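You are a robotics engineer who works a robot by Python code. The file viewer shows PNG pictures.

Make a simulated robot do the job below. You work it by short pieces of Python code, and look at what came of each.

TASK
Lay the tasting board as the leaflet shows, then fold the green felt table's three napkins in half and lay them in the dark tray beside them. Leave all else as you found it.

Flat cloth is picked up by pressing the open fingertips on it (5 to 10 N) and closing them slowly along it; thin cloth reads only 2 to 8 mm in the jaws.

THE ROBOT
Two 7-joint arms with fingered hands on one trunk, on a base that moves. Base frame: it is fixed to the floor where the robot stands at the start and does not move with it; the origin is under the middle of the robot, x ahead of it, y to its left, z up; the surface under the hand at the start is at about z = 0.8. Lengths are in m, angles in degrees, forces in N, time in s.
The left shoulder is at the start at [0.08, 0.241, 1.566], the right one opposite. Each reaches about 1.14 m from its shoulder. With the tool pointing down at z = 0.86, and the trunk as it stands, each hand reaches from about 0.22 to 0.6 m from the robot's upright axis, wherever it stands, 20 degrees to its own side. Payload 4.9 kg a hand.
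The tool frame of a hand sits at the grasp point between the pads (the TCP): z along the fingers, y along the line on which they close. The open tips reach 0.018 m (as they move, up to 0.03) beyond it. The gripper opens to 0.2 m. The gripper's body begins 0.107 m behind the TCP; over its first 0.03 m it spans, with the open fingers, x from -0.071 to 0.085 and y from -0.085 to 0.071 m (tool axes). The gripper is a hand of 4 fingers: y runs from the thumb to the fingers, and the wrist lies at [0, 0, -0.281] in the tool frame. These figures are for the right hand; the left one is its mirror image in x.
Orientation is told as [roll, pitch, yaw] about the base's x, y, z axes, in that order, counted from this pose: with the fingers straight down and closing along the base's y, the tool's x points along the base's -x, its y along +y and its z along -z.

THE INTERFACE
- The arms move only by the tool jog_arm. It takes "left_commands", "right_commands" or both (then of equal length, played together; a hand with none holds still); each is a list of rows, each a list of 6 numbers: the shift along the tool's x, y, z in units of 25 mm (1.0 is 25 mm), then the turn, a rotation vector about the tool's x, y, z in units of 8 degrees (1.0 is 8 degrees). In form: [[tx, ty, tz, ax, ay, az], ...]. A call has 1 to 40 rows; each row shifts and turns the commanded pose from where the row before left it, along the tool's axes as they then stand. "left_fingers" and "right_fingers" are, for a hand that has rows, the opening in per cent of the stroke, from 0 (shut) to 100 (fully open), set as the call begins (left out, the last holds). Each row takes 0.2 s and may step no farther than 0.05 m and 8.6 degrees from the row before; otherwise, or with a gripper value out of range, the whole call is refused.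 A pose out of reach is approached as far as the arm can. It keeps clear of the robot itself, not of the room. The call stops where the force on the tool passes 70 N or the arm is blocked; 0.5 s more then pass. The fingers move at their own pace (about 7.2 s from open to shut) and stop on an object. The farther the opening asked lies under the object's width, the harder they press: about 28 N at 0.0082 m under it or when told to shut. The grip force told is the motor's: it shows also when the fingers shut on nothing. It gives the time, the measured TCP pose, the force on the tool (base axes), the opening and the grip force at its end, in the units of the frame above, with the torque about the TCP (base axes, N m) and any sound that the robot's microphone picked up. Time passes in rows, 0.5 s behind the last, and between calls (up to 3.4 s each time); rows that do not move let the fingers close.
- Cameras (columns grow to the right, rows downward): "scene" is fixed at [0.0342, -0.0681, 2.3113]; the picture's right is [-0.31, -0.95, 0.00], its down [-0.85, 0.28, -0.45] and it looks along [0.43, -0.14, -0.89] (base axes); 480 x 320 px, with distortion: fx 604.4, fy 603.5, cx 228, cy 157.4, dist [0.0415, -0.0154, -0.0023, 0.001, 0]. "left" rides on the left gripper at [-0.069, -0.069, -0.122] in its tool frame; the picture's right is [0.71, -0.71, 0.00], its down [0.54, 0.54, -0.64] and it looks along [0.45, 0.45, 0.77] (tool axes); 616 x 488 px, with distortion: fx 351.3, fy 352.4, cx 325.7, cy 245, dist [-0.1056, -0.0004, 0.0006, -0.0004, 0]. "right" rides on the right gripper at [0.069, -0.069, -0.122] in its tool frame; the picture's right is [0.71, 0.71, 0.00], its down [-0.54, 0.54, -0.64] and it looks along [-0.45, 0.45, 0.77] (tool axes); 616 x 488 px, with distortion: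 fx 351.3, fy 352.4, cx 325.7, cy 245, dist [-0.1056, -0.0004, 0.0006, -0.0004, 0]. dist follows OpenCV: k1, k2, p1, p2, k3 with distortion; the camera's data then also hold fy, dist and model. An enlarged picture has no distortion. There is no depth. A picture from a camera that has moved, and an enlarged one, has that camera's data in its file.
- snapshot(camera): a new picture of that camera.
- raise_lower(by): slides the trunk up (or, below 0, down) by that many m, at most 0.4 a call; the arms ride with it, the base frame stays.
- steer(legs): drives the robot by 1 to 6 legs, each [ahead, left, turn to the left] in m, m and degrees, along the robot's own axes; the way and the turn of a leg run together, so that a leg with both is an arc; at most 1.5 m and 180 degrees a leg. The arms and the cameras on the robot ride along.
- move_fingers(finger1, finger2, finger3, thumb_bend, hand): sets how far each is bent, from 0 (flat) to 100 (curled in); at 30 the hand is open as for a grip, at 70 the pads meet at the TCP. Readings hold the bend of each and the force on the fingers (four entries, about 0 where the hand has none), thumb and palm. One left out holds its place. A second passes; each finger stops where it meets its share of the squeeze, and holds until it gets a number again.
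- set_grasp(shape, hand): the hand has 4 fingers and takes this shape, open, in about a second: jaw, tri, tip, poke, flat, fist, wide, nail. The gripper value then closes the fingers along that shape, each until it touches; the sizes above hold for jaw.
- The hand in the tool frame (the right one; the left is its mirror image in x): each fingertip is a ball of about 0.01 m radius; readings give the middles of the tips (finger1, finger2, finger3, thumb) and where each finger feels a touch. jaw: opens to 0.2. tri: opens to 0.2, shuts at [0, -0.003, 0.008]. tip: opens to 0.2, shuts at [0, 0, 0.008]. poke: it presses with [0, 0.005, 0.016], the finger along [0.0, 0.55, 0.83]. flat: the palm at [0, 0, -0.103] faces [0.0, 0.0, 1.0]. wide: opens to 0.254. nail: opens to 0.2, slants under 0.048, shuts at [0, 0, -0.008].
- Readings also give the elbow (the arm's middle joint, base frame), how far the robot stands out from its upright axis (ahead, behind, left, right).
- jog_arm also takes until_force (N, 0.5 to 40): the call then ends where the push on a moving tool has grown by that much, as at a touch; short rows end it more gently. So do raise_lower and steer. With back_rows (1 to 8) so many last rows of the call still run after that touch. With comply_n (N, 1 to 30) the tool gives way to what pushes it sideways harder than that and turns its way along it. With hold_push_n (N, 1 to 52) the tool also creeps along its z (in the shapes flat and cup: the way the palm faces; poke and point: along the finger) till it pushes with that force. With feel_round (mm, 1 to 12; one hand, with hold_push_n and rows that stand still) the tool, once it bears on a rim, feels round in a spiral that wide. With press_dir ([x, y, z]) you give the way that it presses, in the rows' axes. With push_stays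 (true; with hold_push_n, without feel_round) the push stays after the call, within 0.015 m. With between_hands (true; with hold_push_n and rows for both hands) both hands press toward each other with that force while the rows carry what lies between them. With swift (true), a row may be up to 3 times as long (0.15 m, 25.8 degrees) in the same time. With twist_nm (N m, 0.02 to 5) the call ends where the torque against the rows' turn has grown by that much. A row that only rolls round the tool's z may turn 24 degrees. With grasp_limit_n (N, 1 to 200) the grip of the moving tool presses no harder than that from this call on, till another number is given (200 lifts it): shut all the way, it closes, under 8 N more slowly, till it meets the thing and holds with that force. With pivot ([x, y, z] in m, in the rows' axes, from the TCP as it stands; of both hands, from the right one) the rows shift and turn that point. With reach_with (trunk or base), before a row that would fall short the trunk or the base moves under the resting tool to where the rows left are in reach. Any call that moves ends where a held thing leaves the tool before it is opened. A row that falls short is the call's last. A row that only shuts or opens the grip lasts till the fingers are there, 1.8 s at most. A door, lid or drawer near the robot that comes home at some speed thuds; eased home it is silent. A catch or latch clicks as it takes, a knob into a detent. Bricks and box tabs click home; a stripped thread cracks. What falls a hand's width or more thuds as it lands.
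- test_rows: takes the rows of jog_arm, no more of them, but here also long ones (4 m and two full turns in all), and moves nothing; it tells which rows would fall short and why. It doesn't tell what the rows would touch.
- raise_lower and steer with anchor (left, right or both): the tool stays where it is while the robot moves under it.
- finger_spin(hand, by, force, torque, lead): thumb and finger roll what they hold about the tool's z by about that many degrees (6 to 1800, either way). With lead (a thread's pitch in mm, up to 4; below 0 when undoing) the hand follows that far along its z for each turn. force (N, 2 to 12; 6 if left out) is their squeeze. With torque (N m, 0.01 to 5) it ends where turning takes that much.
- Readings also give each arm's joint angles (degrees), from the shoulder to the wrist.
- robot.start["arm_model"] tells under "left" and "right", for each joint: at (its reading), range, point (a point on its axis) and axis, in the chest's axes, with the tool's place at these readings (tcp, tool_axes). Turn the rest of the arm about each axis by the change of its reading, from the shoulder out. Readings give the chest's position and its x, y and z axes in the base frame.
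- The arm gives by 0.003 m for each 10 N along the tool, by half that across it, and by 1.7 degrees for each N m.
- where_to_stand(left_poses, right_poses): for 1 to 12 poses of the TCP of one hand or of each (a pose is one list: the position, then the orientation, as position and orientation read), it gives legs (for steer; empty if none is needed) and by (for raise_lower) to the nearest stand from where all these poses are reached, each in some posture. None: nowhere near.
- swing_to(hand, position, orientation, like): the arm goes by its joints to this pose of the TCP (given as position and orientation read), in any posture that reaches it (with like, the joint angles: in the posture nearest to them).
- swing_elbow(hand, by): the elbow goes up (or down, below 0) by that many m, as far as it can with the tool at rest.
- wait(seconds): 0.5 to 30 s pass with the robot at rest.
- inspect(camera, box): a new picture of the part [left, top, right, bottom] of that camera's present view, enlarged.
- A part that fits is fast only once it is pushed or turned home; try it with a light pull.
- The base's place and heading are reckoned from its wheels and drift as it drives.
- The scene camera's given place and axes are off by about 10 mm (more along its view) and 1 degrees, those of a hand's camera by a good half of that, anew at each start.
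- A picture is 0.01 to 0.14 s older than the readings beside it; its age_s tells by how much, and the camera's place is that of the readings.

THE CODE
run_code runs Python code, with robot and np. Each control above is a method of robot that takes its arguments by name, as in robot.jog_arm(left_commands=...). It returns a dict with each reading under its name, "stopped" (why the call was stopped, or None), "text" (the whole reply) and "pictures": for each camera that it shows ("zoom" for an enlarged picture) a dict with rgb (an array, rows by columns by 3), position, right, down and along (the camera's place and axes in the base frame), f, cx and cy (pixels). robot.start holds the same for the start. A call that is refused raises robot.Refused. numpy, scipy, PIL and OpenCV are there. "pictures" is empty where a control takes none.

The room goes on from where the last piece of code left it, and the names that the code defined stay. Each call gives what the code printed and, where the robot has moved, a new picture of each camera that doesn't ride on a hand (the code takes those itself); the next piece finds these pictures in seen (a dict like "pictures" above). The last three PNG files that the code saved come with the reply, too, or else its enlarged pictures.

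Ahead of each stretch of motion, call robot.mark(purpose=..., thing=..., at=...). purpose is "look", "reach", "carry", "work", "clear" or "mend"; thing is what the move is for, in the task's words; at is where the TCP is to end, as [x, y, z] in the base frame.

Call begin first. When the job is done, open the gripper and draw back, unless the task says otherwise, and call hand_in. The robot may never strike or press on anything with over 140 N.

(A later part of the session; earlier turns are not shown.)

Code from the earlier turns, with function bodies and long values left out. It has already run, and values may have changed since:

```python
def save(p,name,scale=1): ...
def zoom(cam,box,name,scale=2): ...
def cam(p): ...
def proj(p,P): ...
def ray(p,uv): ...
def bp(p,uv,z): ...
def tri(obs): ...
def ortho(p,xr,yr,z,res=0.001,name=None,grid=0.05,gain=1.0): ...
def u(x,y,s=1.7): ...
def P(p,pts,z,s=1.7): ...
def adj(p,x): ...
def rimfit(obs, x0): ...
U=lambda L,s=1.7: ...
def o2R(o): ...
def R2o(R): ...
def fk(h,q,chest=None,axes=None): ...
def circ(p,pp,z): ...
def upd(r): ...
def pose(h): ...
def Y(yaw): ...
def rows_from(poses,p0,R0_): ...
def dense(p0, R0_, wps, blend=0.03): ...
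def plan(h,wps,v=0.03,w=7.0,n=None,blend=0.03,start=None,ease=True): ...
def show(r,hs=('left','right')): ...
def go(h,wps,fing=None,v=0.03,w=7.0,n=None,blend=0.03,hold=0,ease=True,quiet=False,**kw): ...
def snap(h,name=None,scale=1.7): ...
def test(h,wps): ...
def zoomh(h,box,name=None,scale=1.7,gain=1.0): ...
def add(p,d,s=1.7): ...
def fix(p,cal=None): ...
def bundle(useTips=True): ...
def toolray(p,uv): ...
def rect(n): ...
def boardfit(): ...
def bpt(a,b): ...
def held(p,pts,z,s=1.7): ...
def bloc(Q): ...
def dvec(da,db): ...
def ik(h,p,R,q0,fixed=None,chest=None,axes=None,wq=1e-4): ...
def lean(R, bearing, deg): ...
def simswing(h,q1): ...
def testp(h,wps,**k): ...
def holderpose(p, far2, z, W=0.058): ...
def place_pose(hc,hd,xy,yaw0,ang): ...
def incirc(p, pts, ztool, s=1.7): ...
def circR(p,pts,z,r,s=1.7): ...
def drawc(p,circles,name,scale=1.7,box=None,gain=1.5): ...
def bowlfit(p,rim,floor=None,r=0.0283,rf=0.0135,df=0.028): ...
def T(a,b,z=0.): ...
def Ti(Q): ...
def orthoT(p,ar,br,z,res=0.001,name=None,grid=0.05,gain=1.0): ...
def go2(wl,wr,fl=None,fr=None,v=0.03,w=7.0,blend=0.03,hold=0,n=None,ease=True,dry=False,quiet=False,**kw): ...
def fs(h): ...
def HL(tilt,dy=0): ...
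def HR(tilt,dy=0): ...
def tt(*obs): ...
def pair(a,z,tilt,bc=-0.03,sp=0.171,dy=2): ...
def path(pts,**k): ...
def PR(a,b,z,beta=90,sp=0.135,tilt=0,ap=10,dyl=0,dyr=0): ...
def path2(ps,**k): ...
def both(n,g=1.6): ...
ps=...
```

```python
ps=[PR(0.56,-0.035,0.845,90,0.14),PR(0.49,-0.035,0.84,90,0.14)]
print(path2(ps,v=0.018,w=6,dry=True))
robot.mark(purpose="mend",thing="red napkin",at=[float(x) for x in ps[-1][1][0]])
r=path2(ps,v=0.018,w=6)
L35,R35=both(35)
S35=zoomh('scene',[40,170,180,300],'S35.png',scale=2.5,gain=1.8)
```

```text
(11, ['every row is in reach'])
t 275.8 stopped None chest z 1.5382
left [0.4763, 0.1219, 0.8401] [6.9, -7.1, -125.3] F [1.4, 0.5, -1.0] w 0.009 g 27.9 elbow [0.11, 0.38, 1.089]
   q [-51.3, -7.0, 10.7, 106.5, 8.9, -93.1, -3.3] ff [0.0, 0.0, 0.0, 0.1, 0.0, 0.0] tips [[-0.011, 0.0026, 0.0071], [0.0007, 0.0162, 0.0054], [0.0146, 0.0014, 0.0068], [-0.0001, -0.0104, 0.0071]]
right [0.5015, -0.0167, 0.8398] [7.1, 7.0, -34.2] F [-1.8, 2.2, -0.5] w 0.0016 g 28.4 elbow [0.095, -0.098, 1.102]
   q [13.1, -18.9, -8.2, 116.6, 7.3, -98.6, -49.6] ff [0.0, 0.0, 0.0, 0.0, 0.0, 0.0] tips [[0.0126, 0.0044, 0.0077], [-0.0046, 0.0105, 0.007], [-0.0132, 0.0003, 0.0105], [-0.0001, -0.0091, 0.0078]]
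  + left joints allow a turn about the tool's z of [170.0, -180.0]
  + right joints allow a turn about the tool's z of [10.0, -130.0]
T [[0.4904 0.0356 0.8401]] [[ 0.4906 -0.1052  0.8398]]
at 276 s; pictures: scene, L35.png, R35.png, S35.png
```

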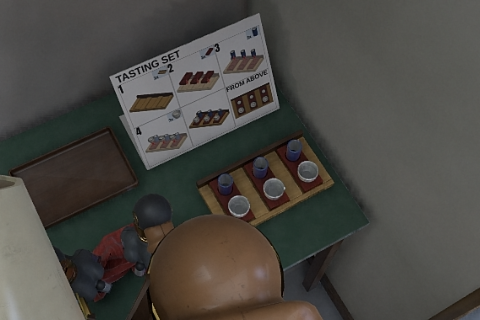

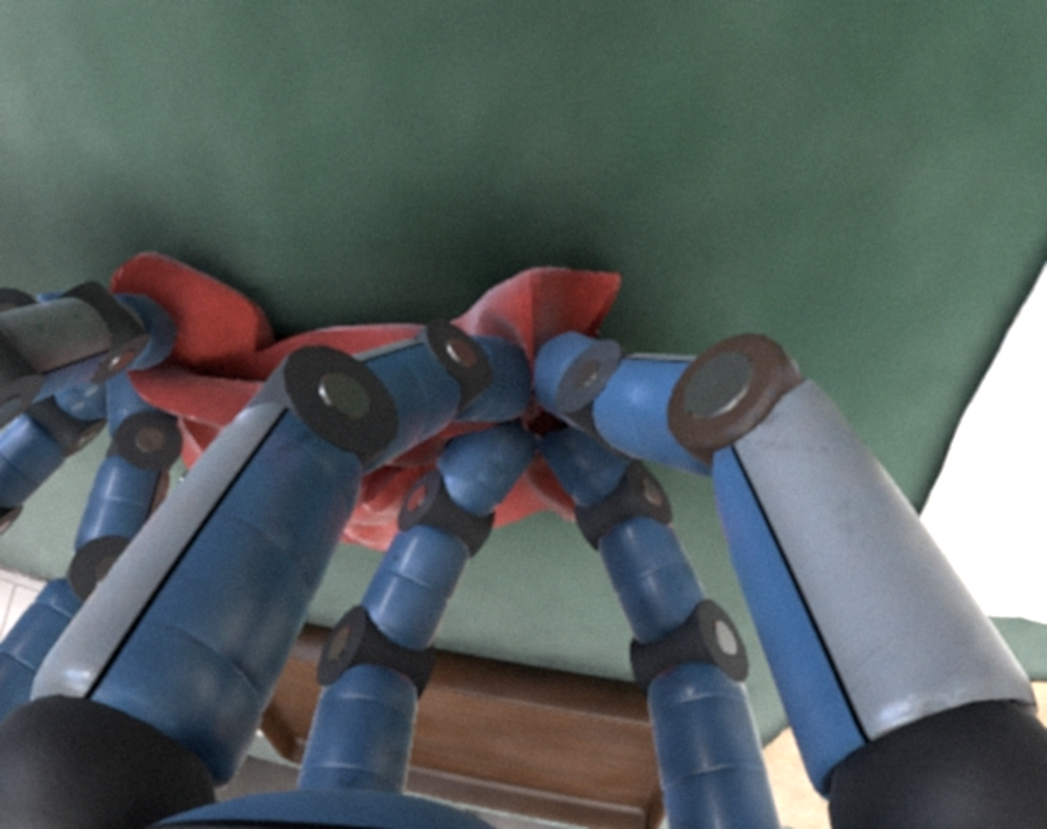

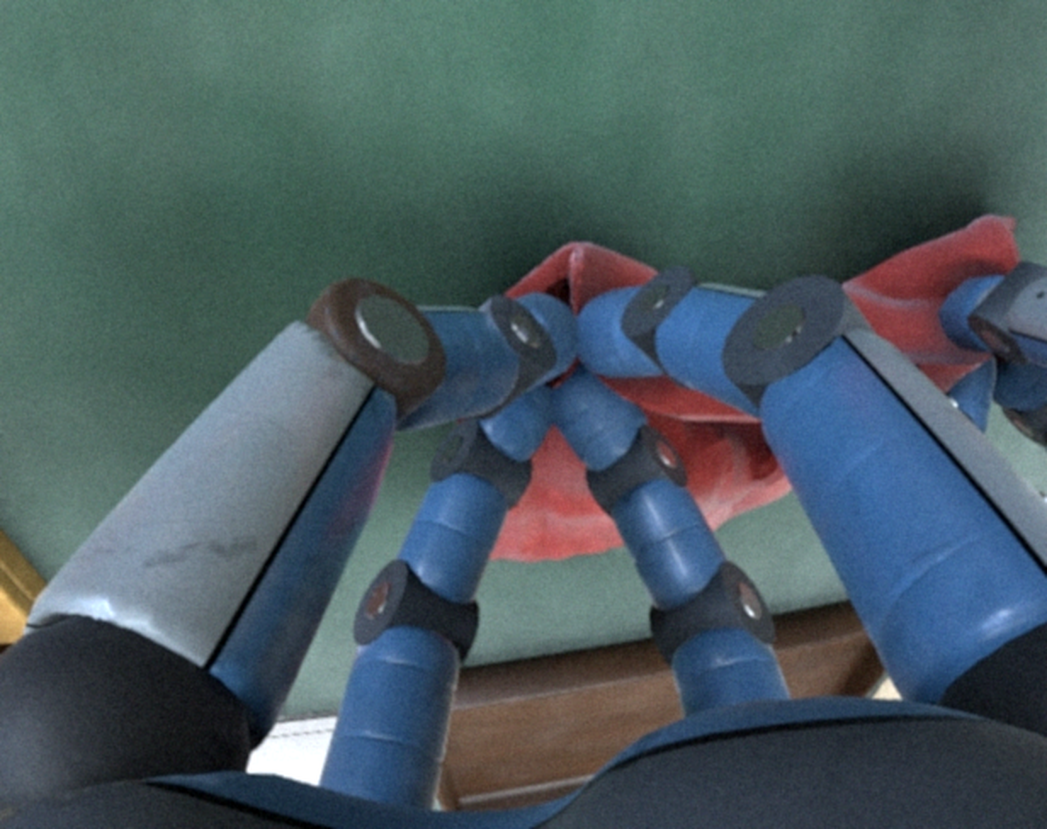

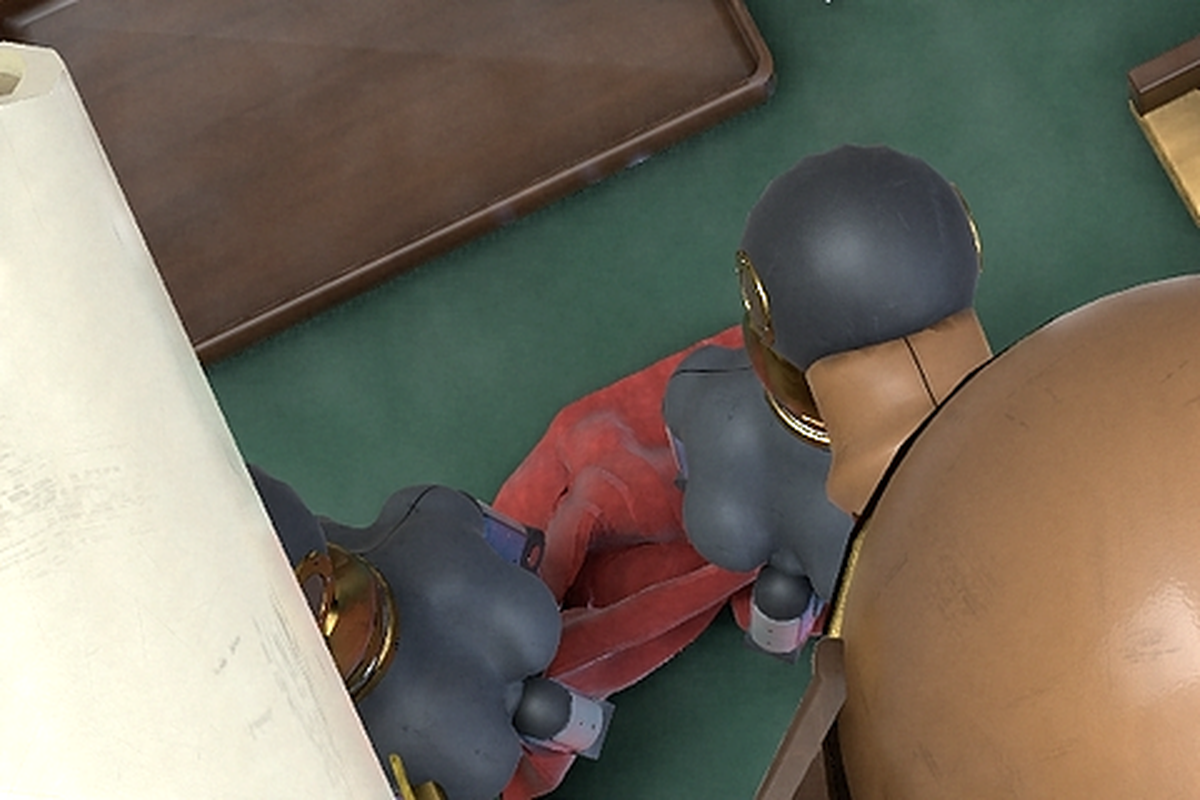

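```python
robot.mark(purpose="mend",thing="red napkin",at=[float(x) for x in T(0.58,0.04,0.91)])
r=go('left',[],hold=6,fing=28,quiet=True)
wps=[(T(0.50,0.045,0.885),Y(-135)),(T(0.585,0.04,0.915),Y(-170))]
print(testp('left',wps,v=0.02,w=6))
r=go('left',wps,v=0.02,w=6)
L36,R36_=both(36,1.4)
S36=zoomh('scene',[60,190,170,310],'S36.png',scale=2.5,gain=1.7)
```

```text
every row is in reach
t 281.0 stopped None chest z 1.5376
left [0.5685, 0.1424, 0.915] [0.0, 0.2, -169.9] F [-1.6, -0.1, -0.5] w 0.0569 g 0.1 elbow [0.197, 0.308, 1.1]
   q [-52.0, 7.6, 17.2, 102.0, -2.5, -109.0, -55.9] ff [0.1, 0.1, 0.0, 0.0, 0.0, 0.0] tips [[-0.0385, 0.0003, 0.0084], [0.0, 0.0382, 0.008], [0.038, -0.0004, 0.0082], [0.0001, -0.0372, 0.0083]]
  + left joints allow a turn about the tool's z of [120.0, -230.0]
at 281 s; pictures: scene, L36.png, R36.png, S36.png
```

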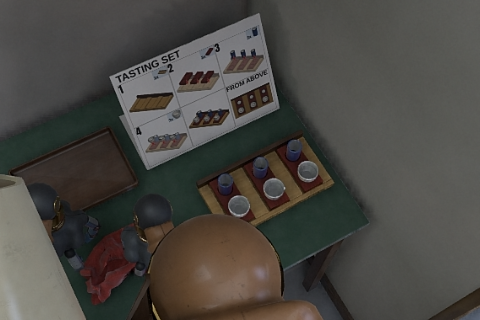

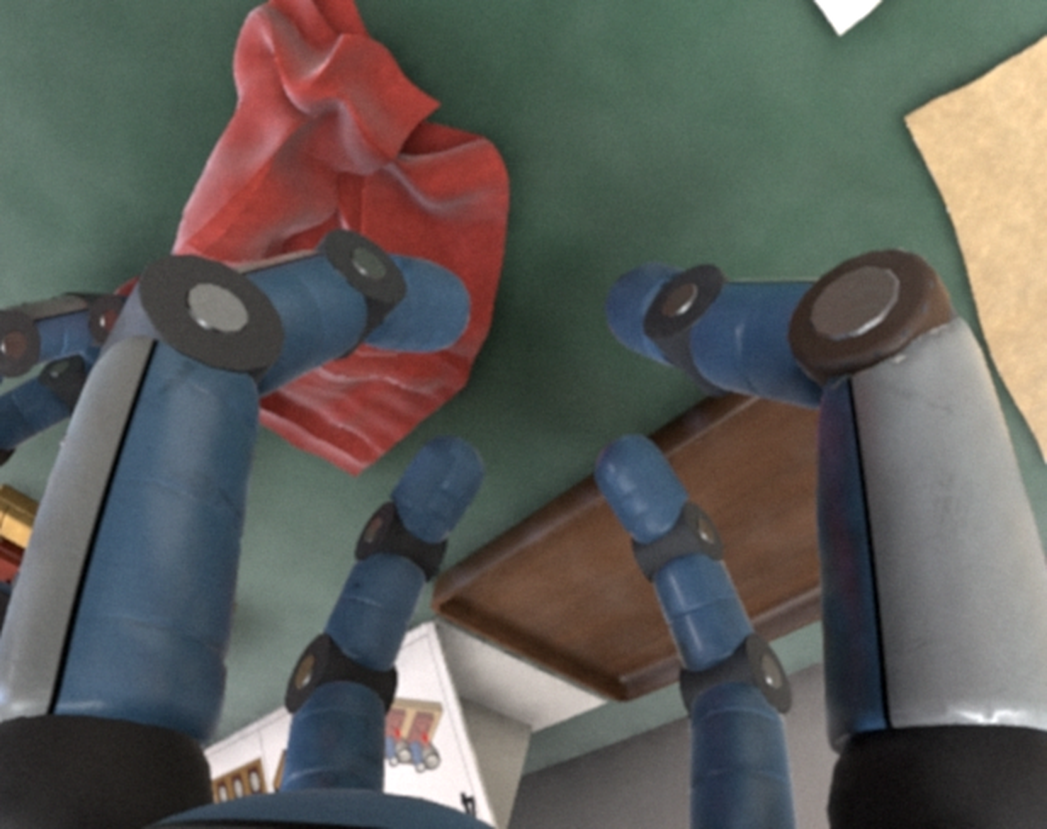

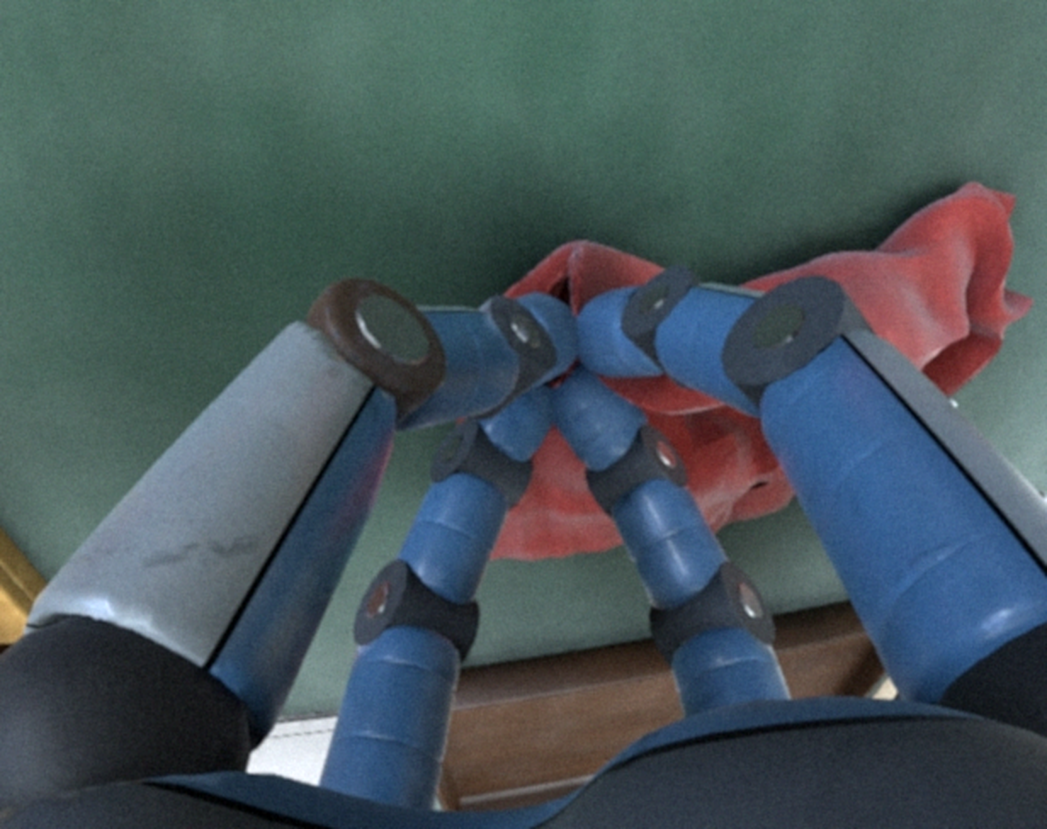

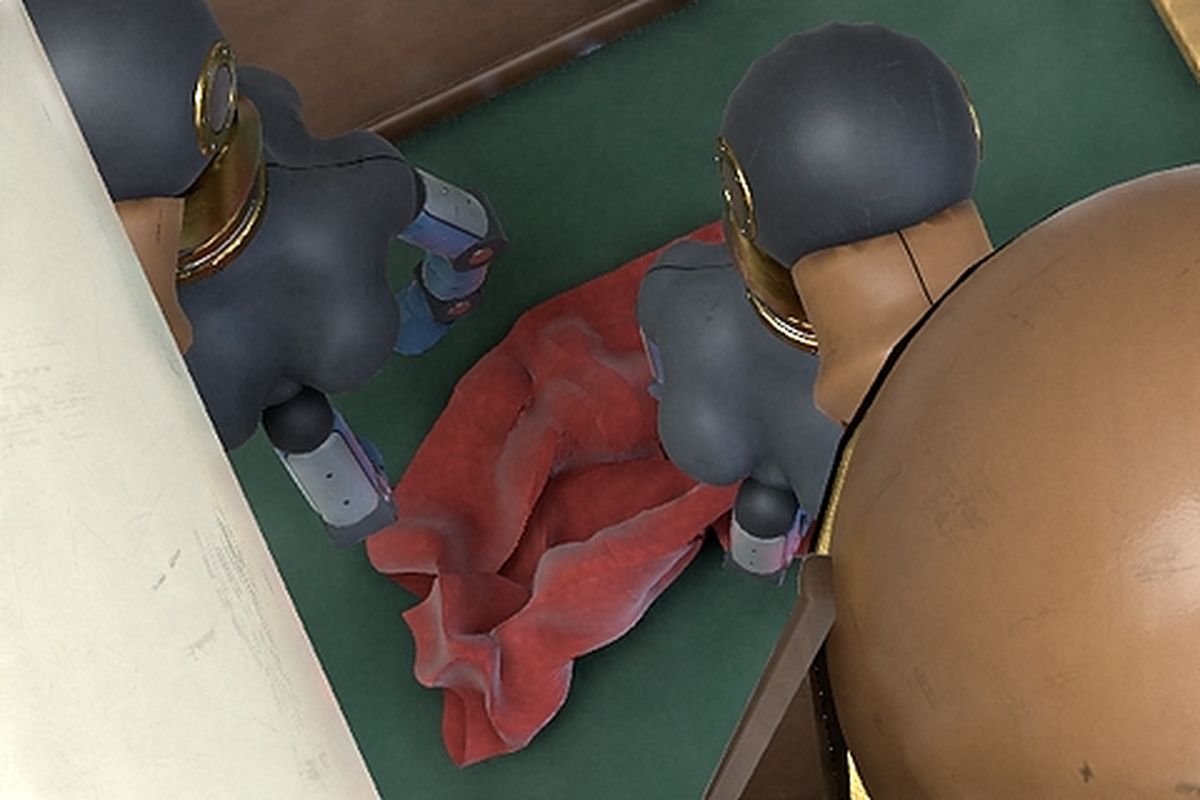

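```python
L36a=zoomh('left',[130,180,310,300],'L36a.png',scale=1.8,gain=1.8)
L36b=zoomh('left',[90,0,320,180],'L36b.png',scale=1.8,gain=1.6)
S36z=zoomh('scene',[72,225,142,308],'S36z.png',scale=2.8,gain=1.9)
```

```text
at 281 s; pictures: L36a.png, L36b.png, S36z.png
```

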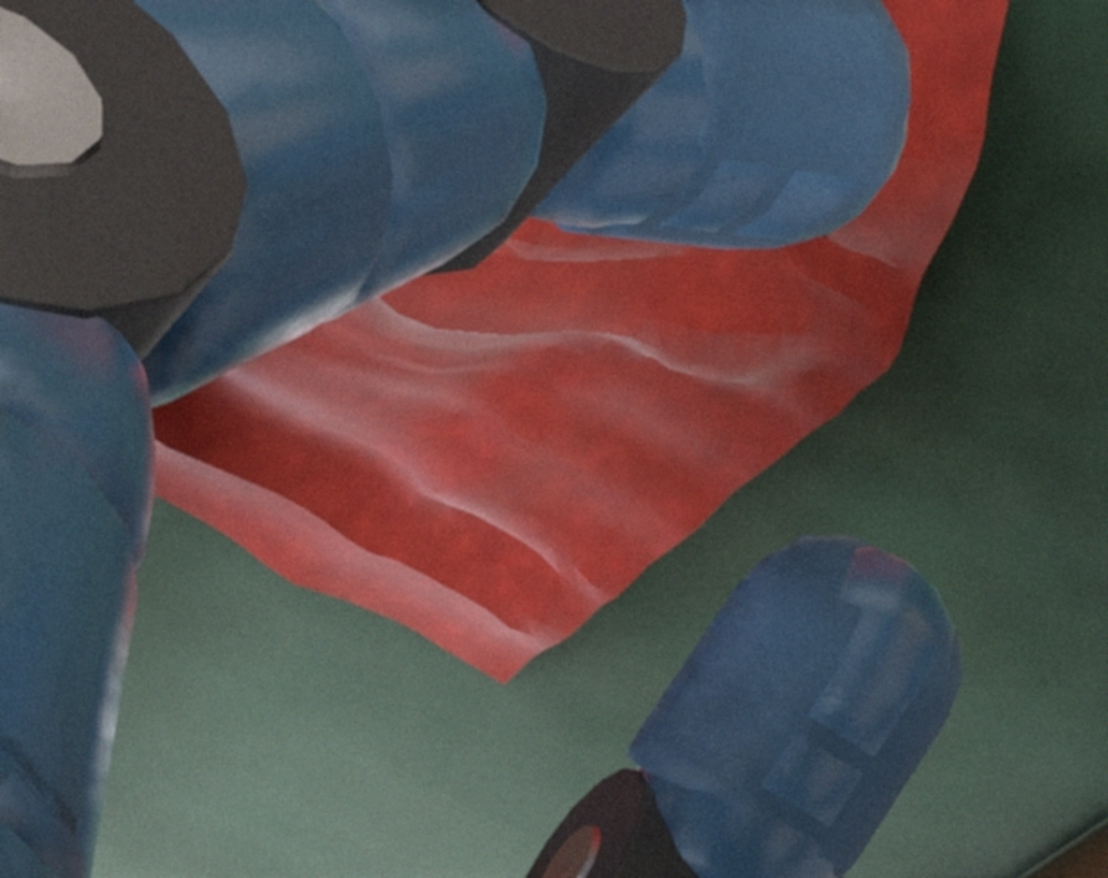

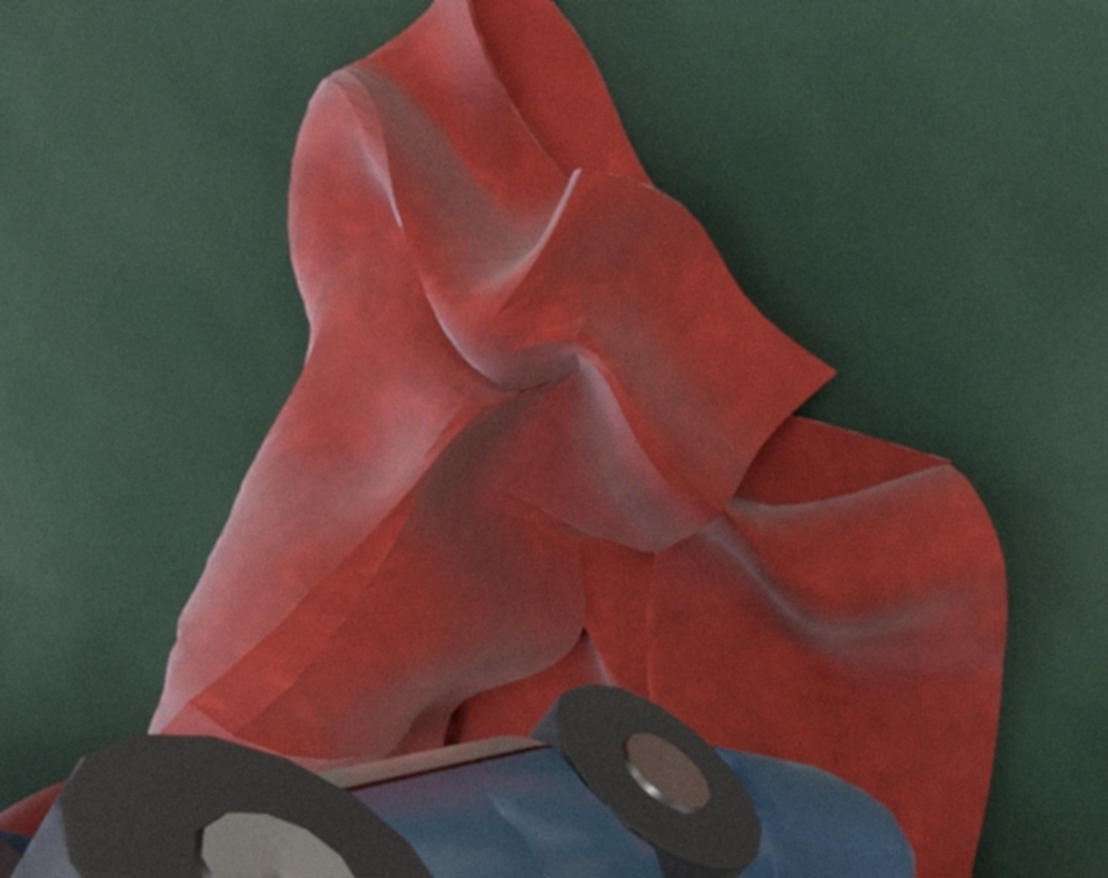

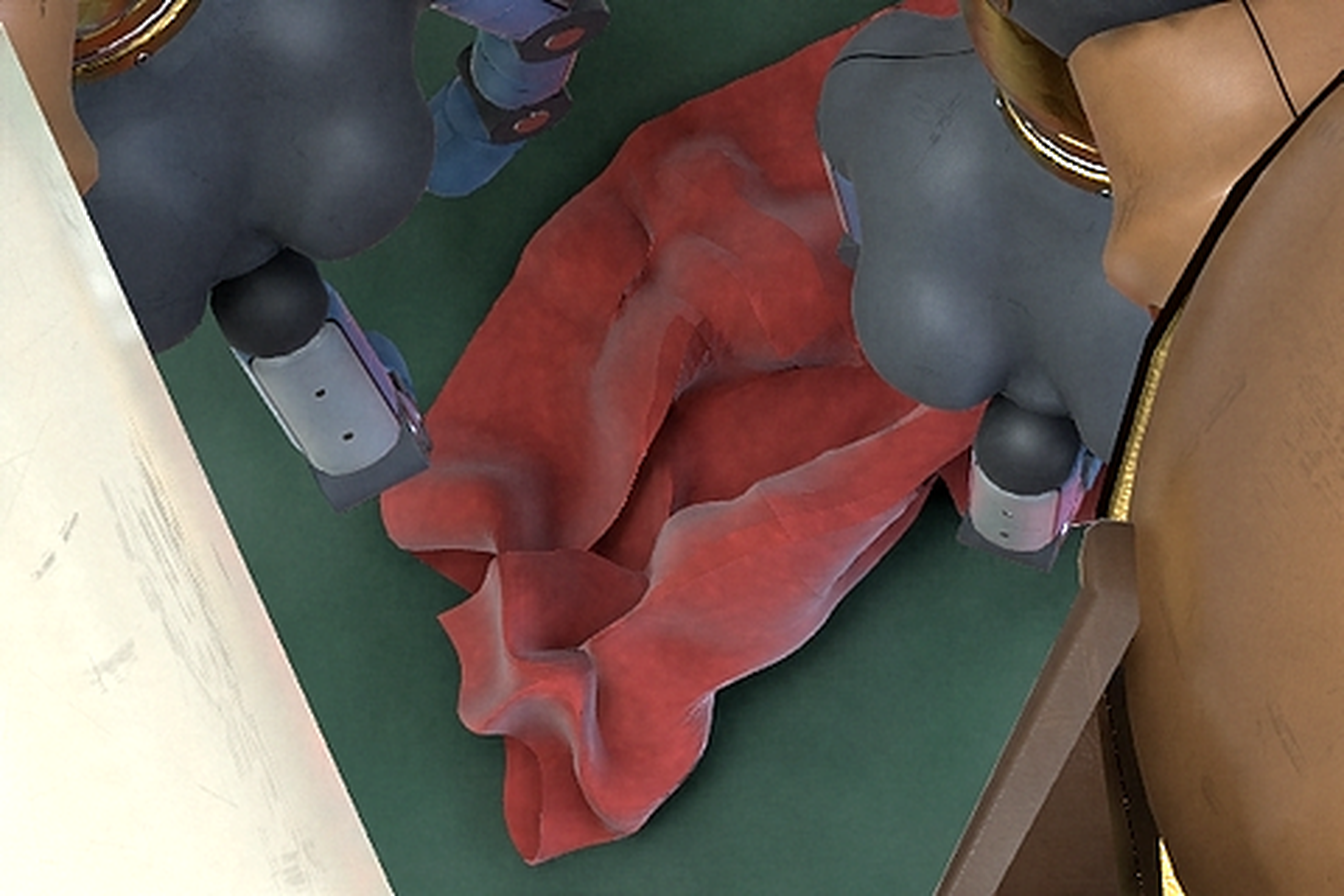

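```python
print([j['range'] for j in robot.start['arm_model']['right']['joints']] if 'joints' in robot.start['arm_model']['right'] else robot.start['arm_model']['right'])
wr=[(T(0.58,-0.06,0.95),HR(15)),(T(0.72,0.02,1.13),HR(40))]
wl=[(T(0.62,0.20,0.94),Y(-180)),(T(0.70,0.32,0.95),lean(Y(-215),10.2-90,15))]
print(go2(wl,wr,v=0.025,w=7,dry=True))
print(robot.test_rows(right_commands=plan('right',wr,0.025,7))['text'][:1500])
```

```text
{'at': [-64.14, -41.24, 62.73, 122.37, 36.21, -98.42, -75.28], 'range': [[-107.0, 107.0], [-66.0, 124.0], [-147.0, 147.0], [2.0, 147.0], [-164.0, 164.0], [-115.0, 115.0], [-172.0, 172.0]], 'point': [[0.076, -0.2366, 0.1113], [0.0763, -0.2369, 0.0009], [0.038, -0.3167, -0.0998], [-0.0121, -0.5063, -0.3474], [0.1253, -0.4955, -0.3606], [0.3936, -0.4246, -0.3187], [0.3939, -0.4249, -0.3887]], 'axis': [[0.0024, -0.0026, -1.0], [0.8999, -0.4361, 0.0033], [-0.2857, -0.5951, -0.7511], [0.1194, -0.7998, 0.5883], [0.9561, 0.2524, 0.1491], [0.2545, -0.9671, 0.0051], [0.0039, -0.0043, -1.0]], 'slides': [False, False, False, False, False, False, False], 'tcp': [0.3947, -0.4258, -0.5994], 'tool_axes': [[-1.0, -0.0005, -0.0039], [-0.0004, 1.0, -0.0043], [0.0039, -0.0043, -1.0]]}
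(18, ['every row is in reach'])
right hand would fall short: row 10, 11, 12, 13, 14, 15, 16, 17, 18 (row 10: the arm would meet the other arm; short by 0.024 m and 3.0 degrees; the last pose is in reach with the trunk moved by -0.1 m; with reach_with the robot looks for a place from which the rows are in reach)
right fingertips at the last pose, as now bent (base frame): [[0.703, 0.158, 1.12], [0.716, 0.153, 1.131], [0.72, 0.14, 1.128], [0.707, 0.14, 1.119]]
at 281 s; pictures: scene
```

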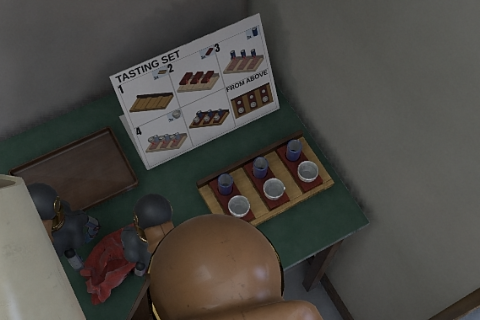

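```python
save(robot.start['pictures']['scene'],'st.png',2.0)
```

```text
at 281 s; pictures: st.png
```

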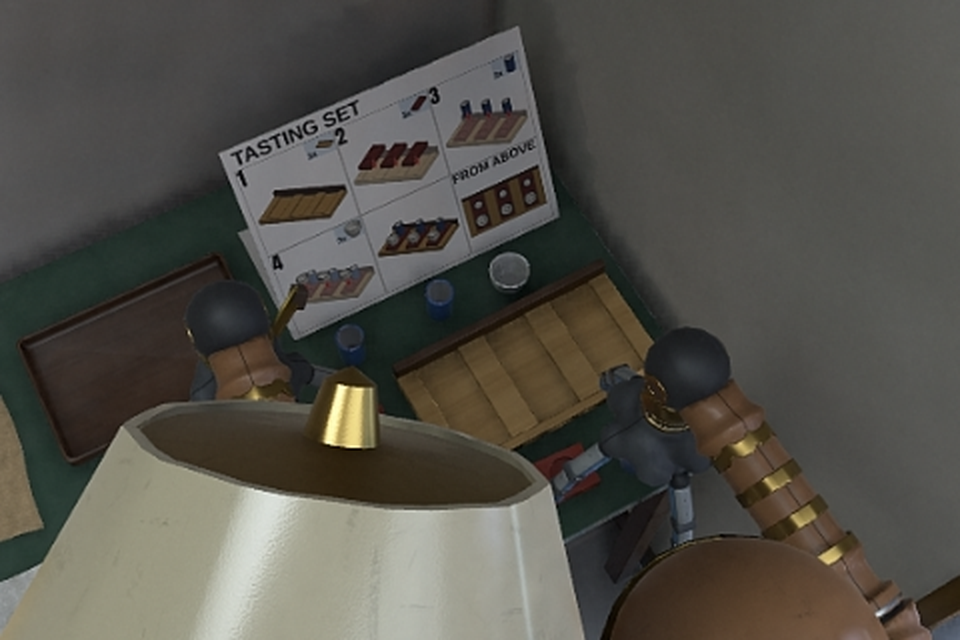

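```python
wr=[(T(0.58,-0.06,0.95),HR(15)),(T(0.72,0.02,1.13),HR(40))]
wl=[(T(0.63,0.20,0.94),Y(-165)),(T(0.70,0.30,0.96),lean(Y(-160),10.2-90,18))]
print(go2(wl,wr,v=0.025,w=7,dry=True))
robot.mark(purpose="mend",thing="red napkin",at=[float(x) for x in wr[-1][0]])
r=go2(wl,wr,v=0.025,w=7,hold=3)
L37,R37=both(37,1.3)
S37=zoomh('scene',[0,90,160,240],'S37.png',scale=2.5,gain=1.7)
```

```text
(18, ['every row is in reach'])
t 285.9 stopped None chest z 1.5376
left [0.6354, 0.42, 0.9599] [17.7, -2.9, -160.4] F [0.8, -0.6, -0.1] w 0.0569 g 0.1 elbow [0.249, 0.352, 1.109]
   q [-26.5, 12.8, 37.1, 102.4, 11.0, -115.1, -85.4] ff [0.0, 0.1, 0.0, 0.0, 0.1, 0.1] tips [[-0.0385, 0.0003, 0.0084], [0.0, 0.0382, 0.008], [0.038, -0.0004, 0.0082], [0.0001, -0.0372, 0.0083]]
right [0.7052, 0.1464, 1.1292] [31.0, -26.9, -42.4] F [-1.6, 0.1, -2.5] w 0.0016 g 28.5 elbow [0.257, -0.081, 1.093]
   q [-0.1, 2.9, -24.8, 130.6, -14.7, -95.5, -26.1] ff [0.0, 0.0, 0.0, 0.0, 0.0, 0.0] tips [[0.0132, 0.0027, 0.0079], [-0.0046, 0.0105, 0.007], [-0.0132, 0.0003, 0.0105], [-0.0001, -0.0091, 0.0078]]
  + left_mean force [0.81, -0.46, 0.01]
  + right_mean force [-1.05, -0.22, -3.49]
  + left joints allow a turn about the tool's z of [90.0, -250.0]
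  + right joints allow a turn about the tool's z of [190.0, -140.0]
T [[0.6997 0.3008 0.9599]] [[0.72   0.0192 1.1292]]
at 287 s; pictures: scene, L37.png, R37.png, S37.png
```

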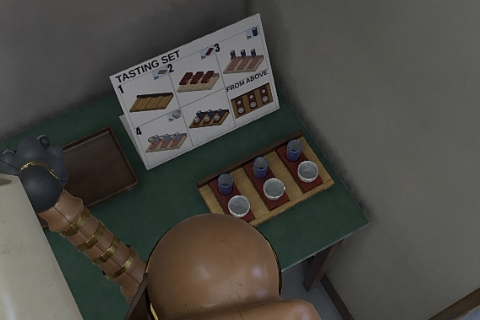

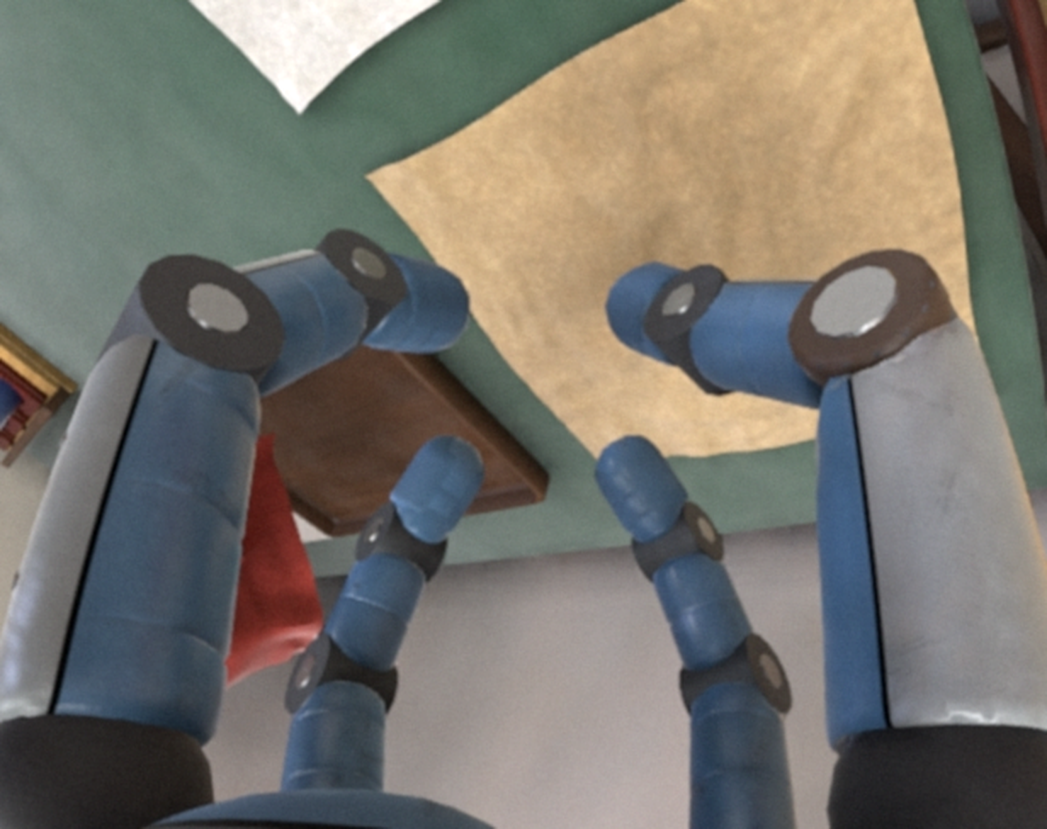

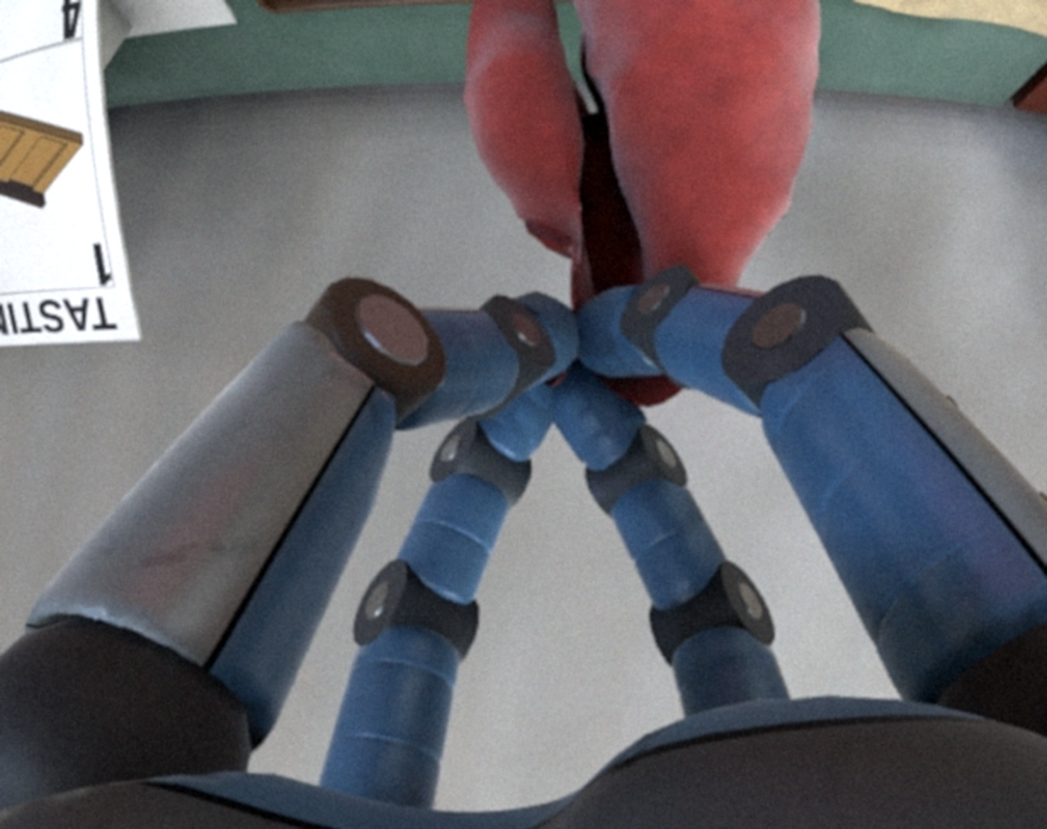

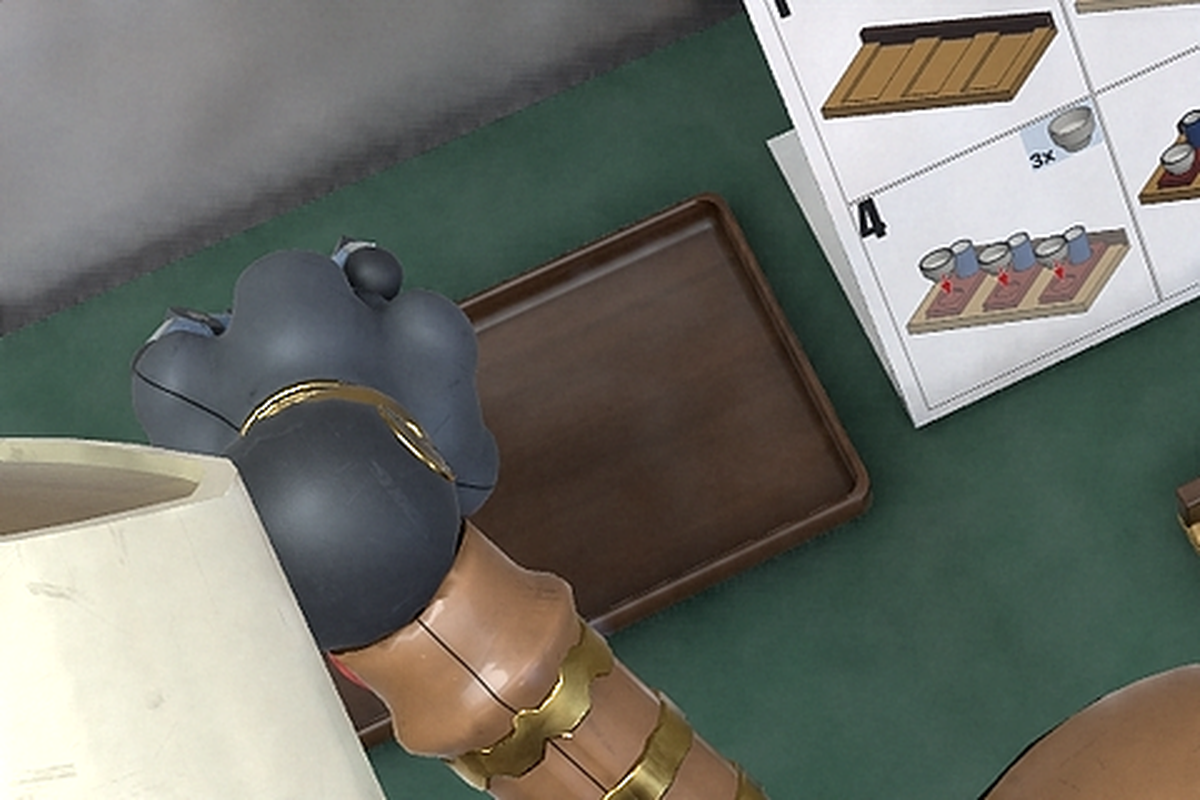

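```python
wl=[(T(0.71,0.29,0.95),lean(Y(-205),10.2-90,25))]
print(testp('left',wl,v=0.025,w=7))
robot.mark(purpose="look",thing="red napkin",at=[float(x) for x in wl[-1][0]])
r=go('left',wl,fing=50,v=0.025,w=7)
L38=snap('left'); save(dict(rgb=np.clip(L38['rgb']*1.5,0,255)),'L38.png',1.7)
```

```text
every row is in reach
t 290.3 stopped None chest z 1.5376
left [0.6478, 0.4107, 0.9505] [21.1, 14.2, 157.6] F [0.7, -0.7, -0.1] w 0.0998 g 0.1 elbow [0.254, 0.365, 1.11]
   q [-19.1, 13.2, 31.7, 98.0, 19.5, -113.1, -129.7] ff [0.0, 0.0, 0.0, 0.1, 0.0, 0.1] tips [[-0.0604, 0.0003, 0.0071], [0.0006, 0.0597, 0.0077], [0.06, -0.0004, 0.0087], [-0.0006, -0.0603, 0.0079]]
  + left joints allow a turn about the tool's z of [40.0, -340.0]
at 290 s; pictures: scene, L38.png
```

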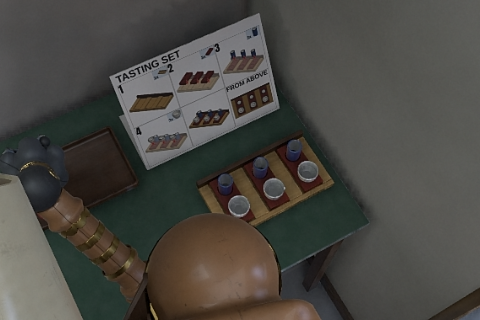

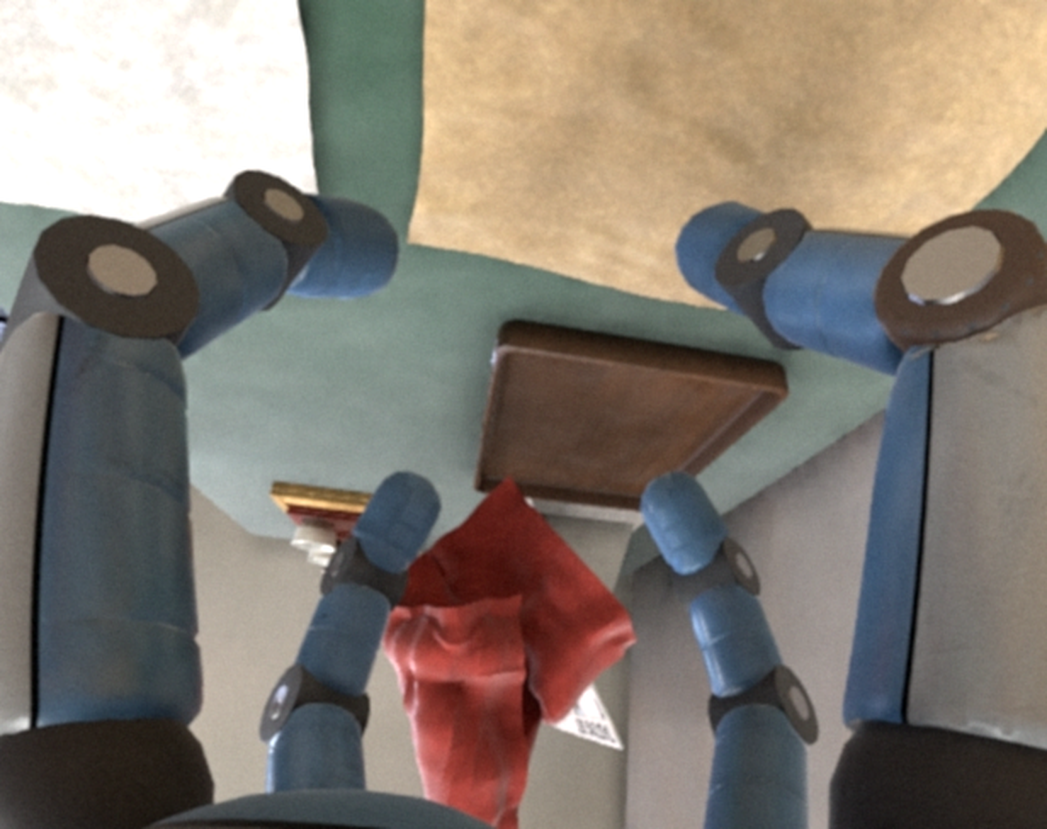

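```python
L38z=zoomh('left',[200,270,400,488],None)
from PIL import Image
im=Image.fromarray(np.clip(L38z['rgb']*2.0,0,255).astype('uint8')).resize((int(616*1.9),int(488*1.9)),Image.LANCZOS).rotate(180); im.save('L38z.png')
R38z=zoomh('right',[230,0,520,250],'R38z.png',scale=1.7,gain=1.8)
```

```text
at 290 s; pictures: L38z.png, R38z.png
```

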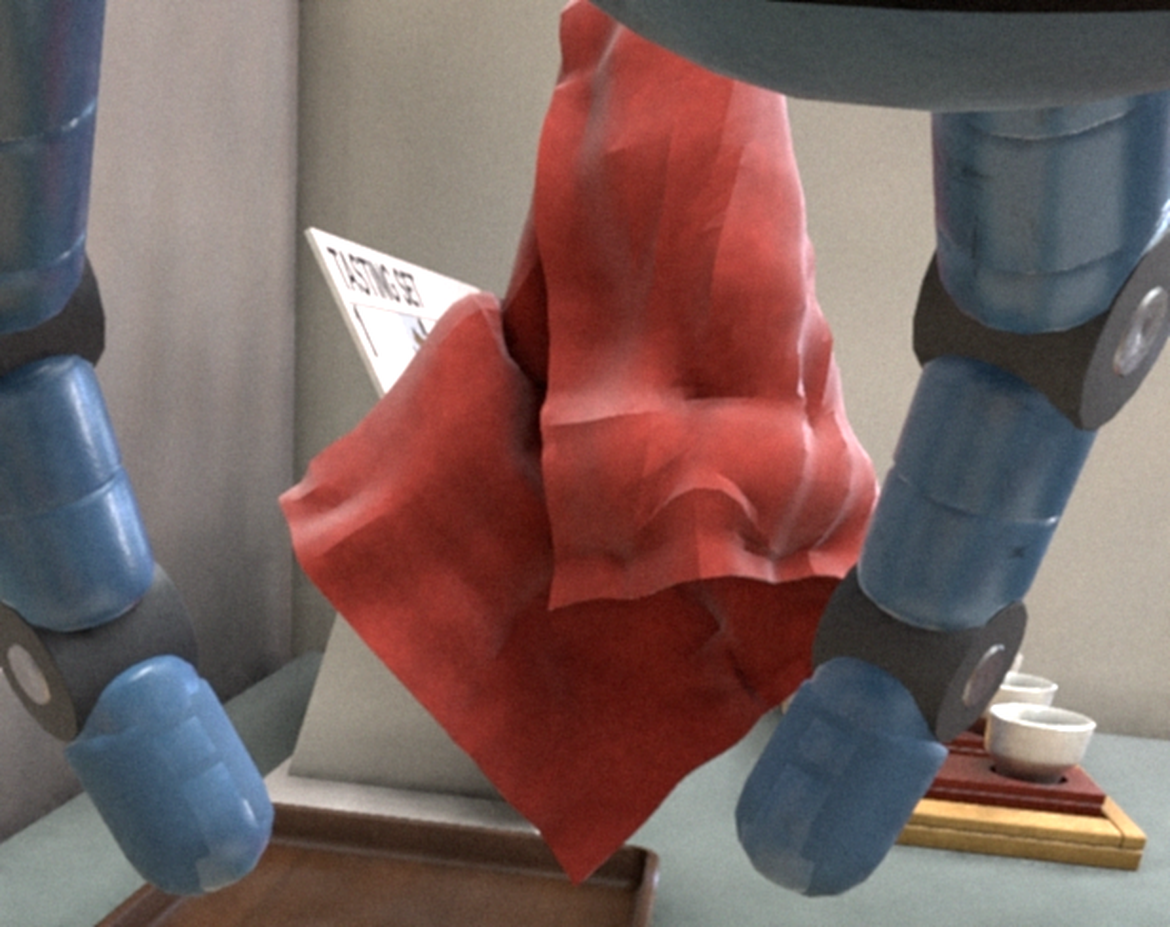

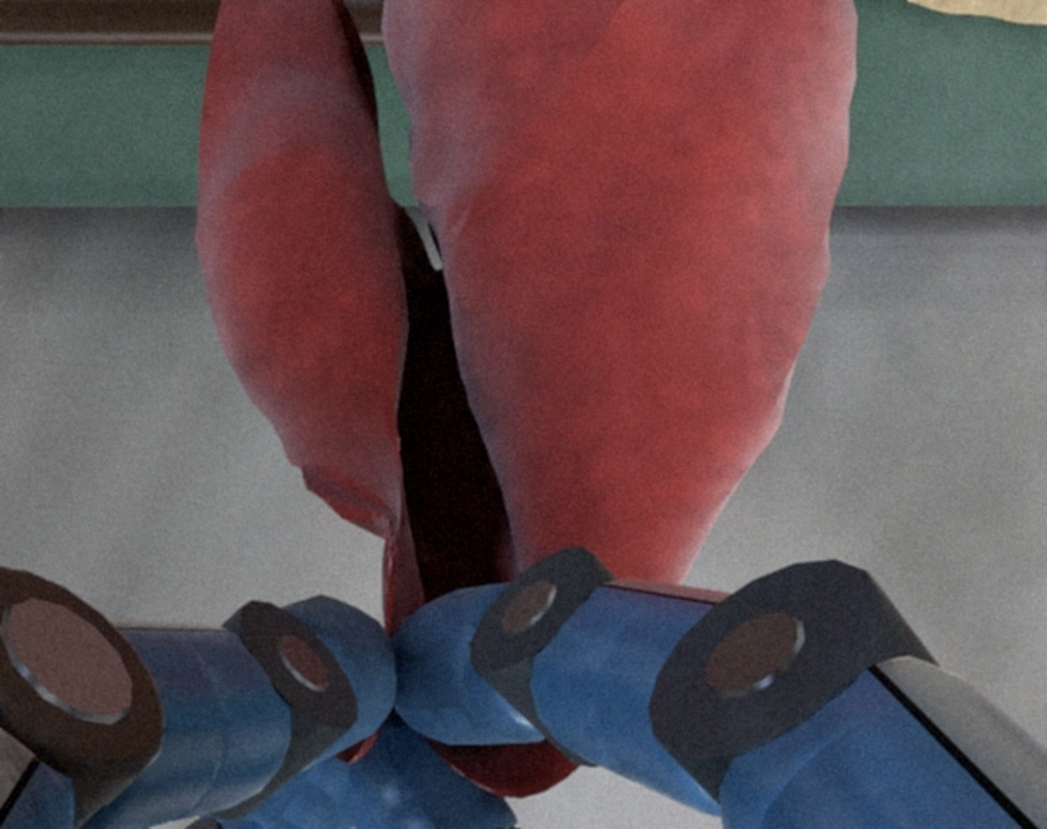

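```python
print('BR',tt((L37,(272,435),1.7),(L38,(510,480),1.7)))
print('TR',tt((L37,(322,622),1.7),(L38,(635,638),1.7)))
print('kink',tt((L37,(228,685),1.7),(L38,(552,722),1.7)))
def ray(p,x,y,s=1.7):
    q=fix(p); X=P(q,[(x,y)],0.0 if False else q['position'][2]-0.1,s)[0]
    o=Ti(np.array(q['position']))[0]; d=Ti(X)[0]-o; return o,d/np.linalg.norm(d)
for nm,(x,y) in dict(S=(521,595),fold=(388,615),edge_up=(524,675)).items():
    o,d=ray(L38,x,y)
    print(nm,[np.round(o+d*(b-o[1])/d[1],3) for b in (0.09,0.06,0.03,0.0)])
```

```text
BR (array([0.7192, 0.0384, 0.8782]), np.float64(0.001))
TR (array([0.7968, 0.0718, 0.974 ]), np.float64(0.0076))
kink (array([0.7482, 0.1014, 1.0254]), np.float64(0.0033))
Traceback (most recent call last):
  File "code131", line 8, in <module>
    o,d=ray(L38,x,y)
        ~~~^^^^^^^^^
  File "code131", line 5, in ray
    q=fix(p); X=P(q,[(x,y)],0.0 if False else q['position'][2]-0.1,s)[0]
                ~^^^^^^^^^^^^^^^^^^^^^^^^^^^^^^^^^^^^^^^^^^^^^^^^^^^^
  File "code7", line 3, in P
    def P(p,pts,z,s=1.7): return bp(p,[u(x,y,s) for x,y in pts],z)
                                 ~~^^^^^^^^^^^^^^^^^^^^^^^^^^^^^^^
  File "code3", line 24, in bp
    c,v=ray(p,uv); t=(z-c[2])/v[:,2]; return c+v*t[:,None]
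        ~~~^^^^^^
TypeError: ray() missing 1 required positional argument: 'y'
at 290 s; pictures: none, as the robot has not moved
```

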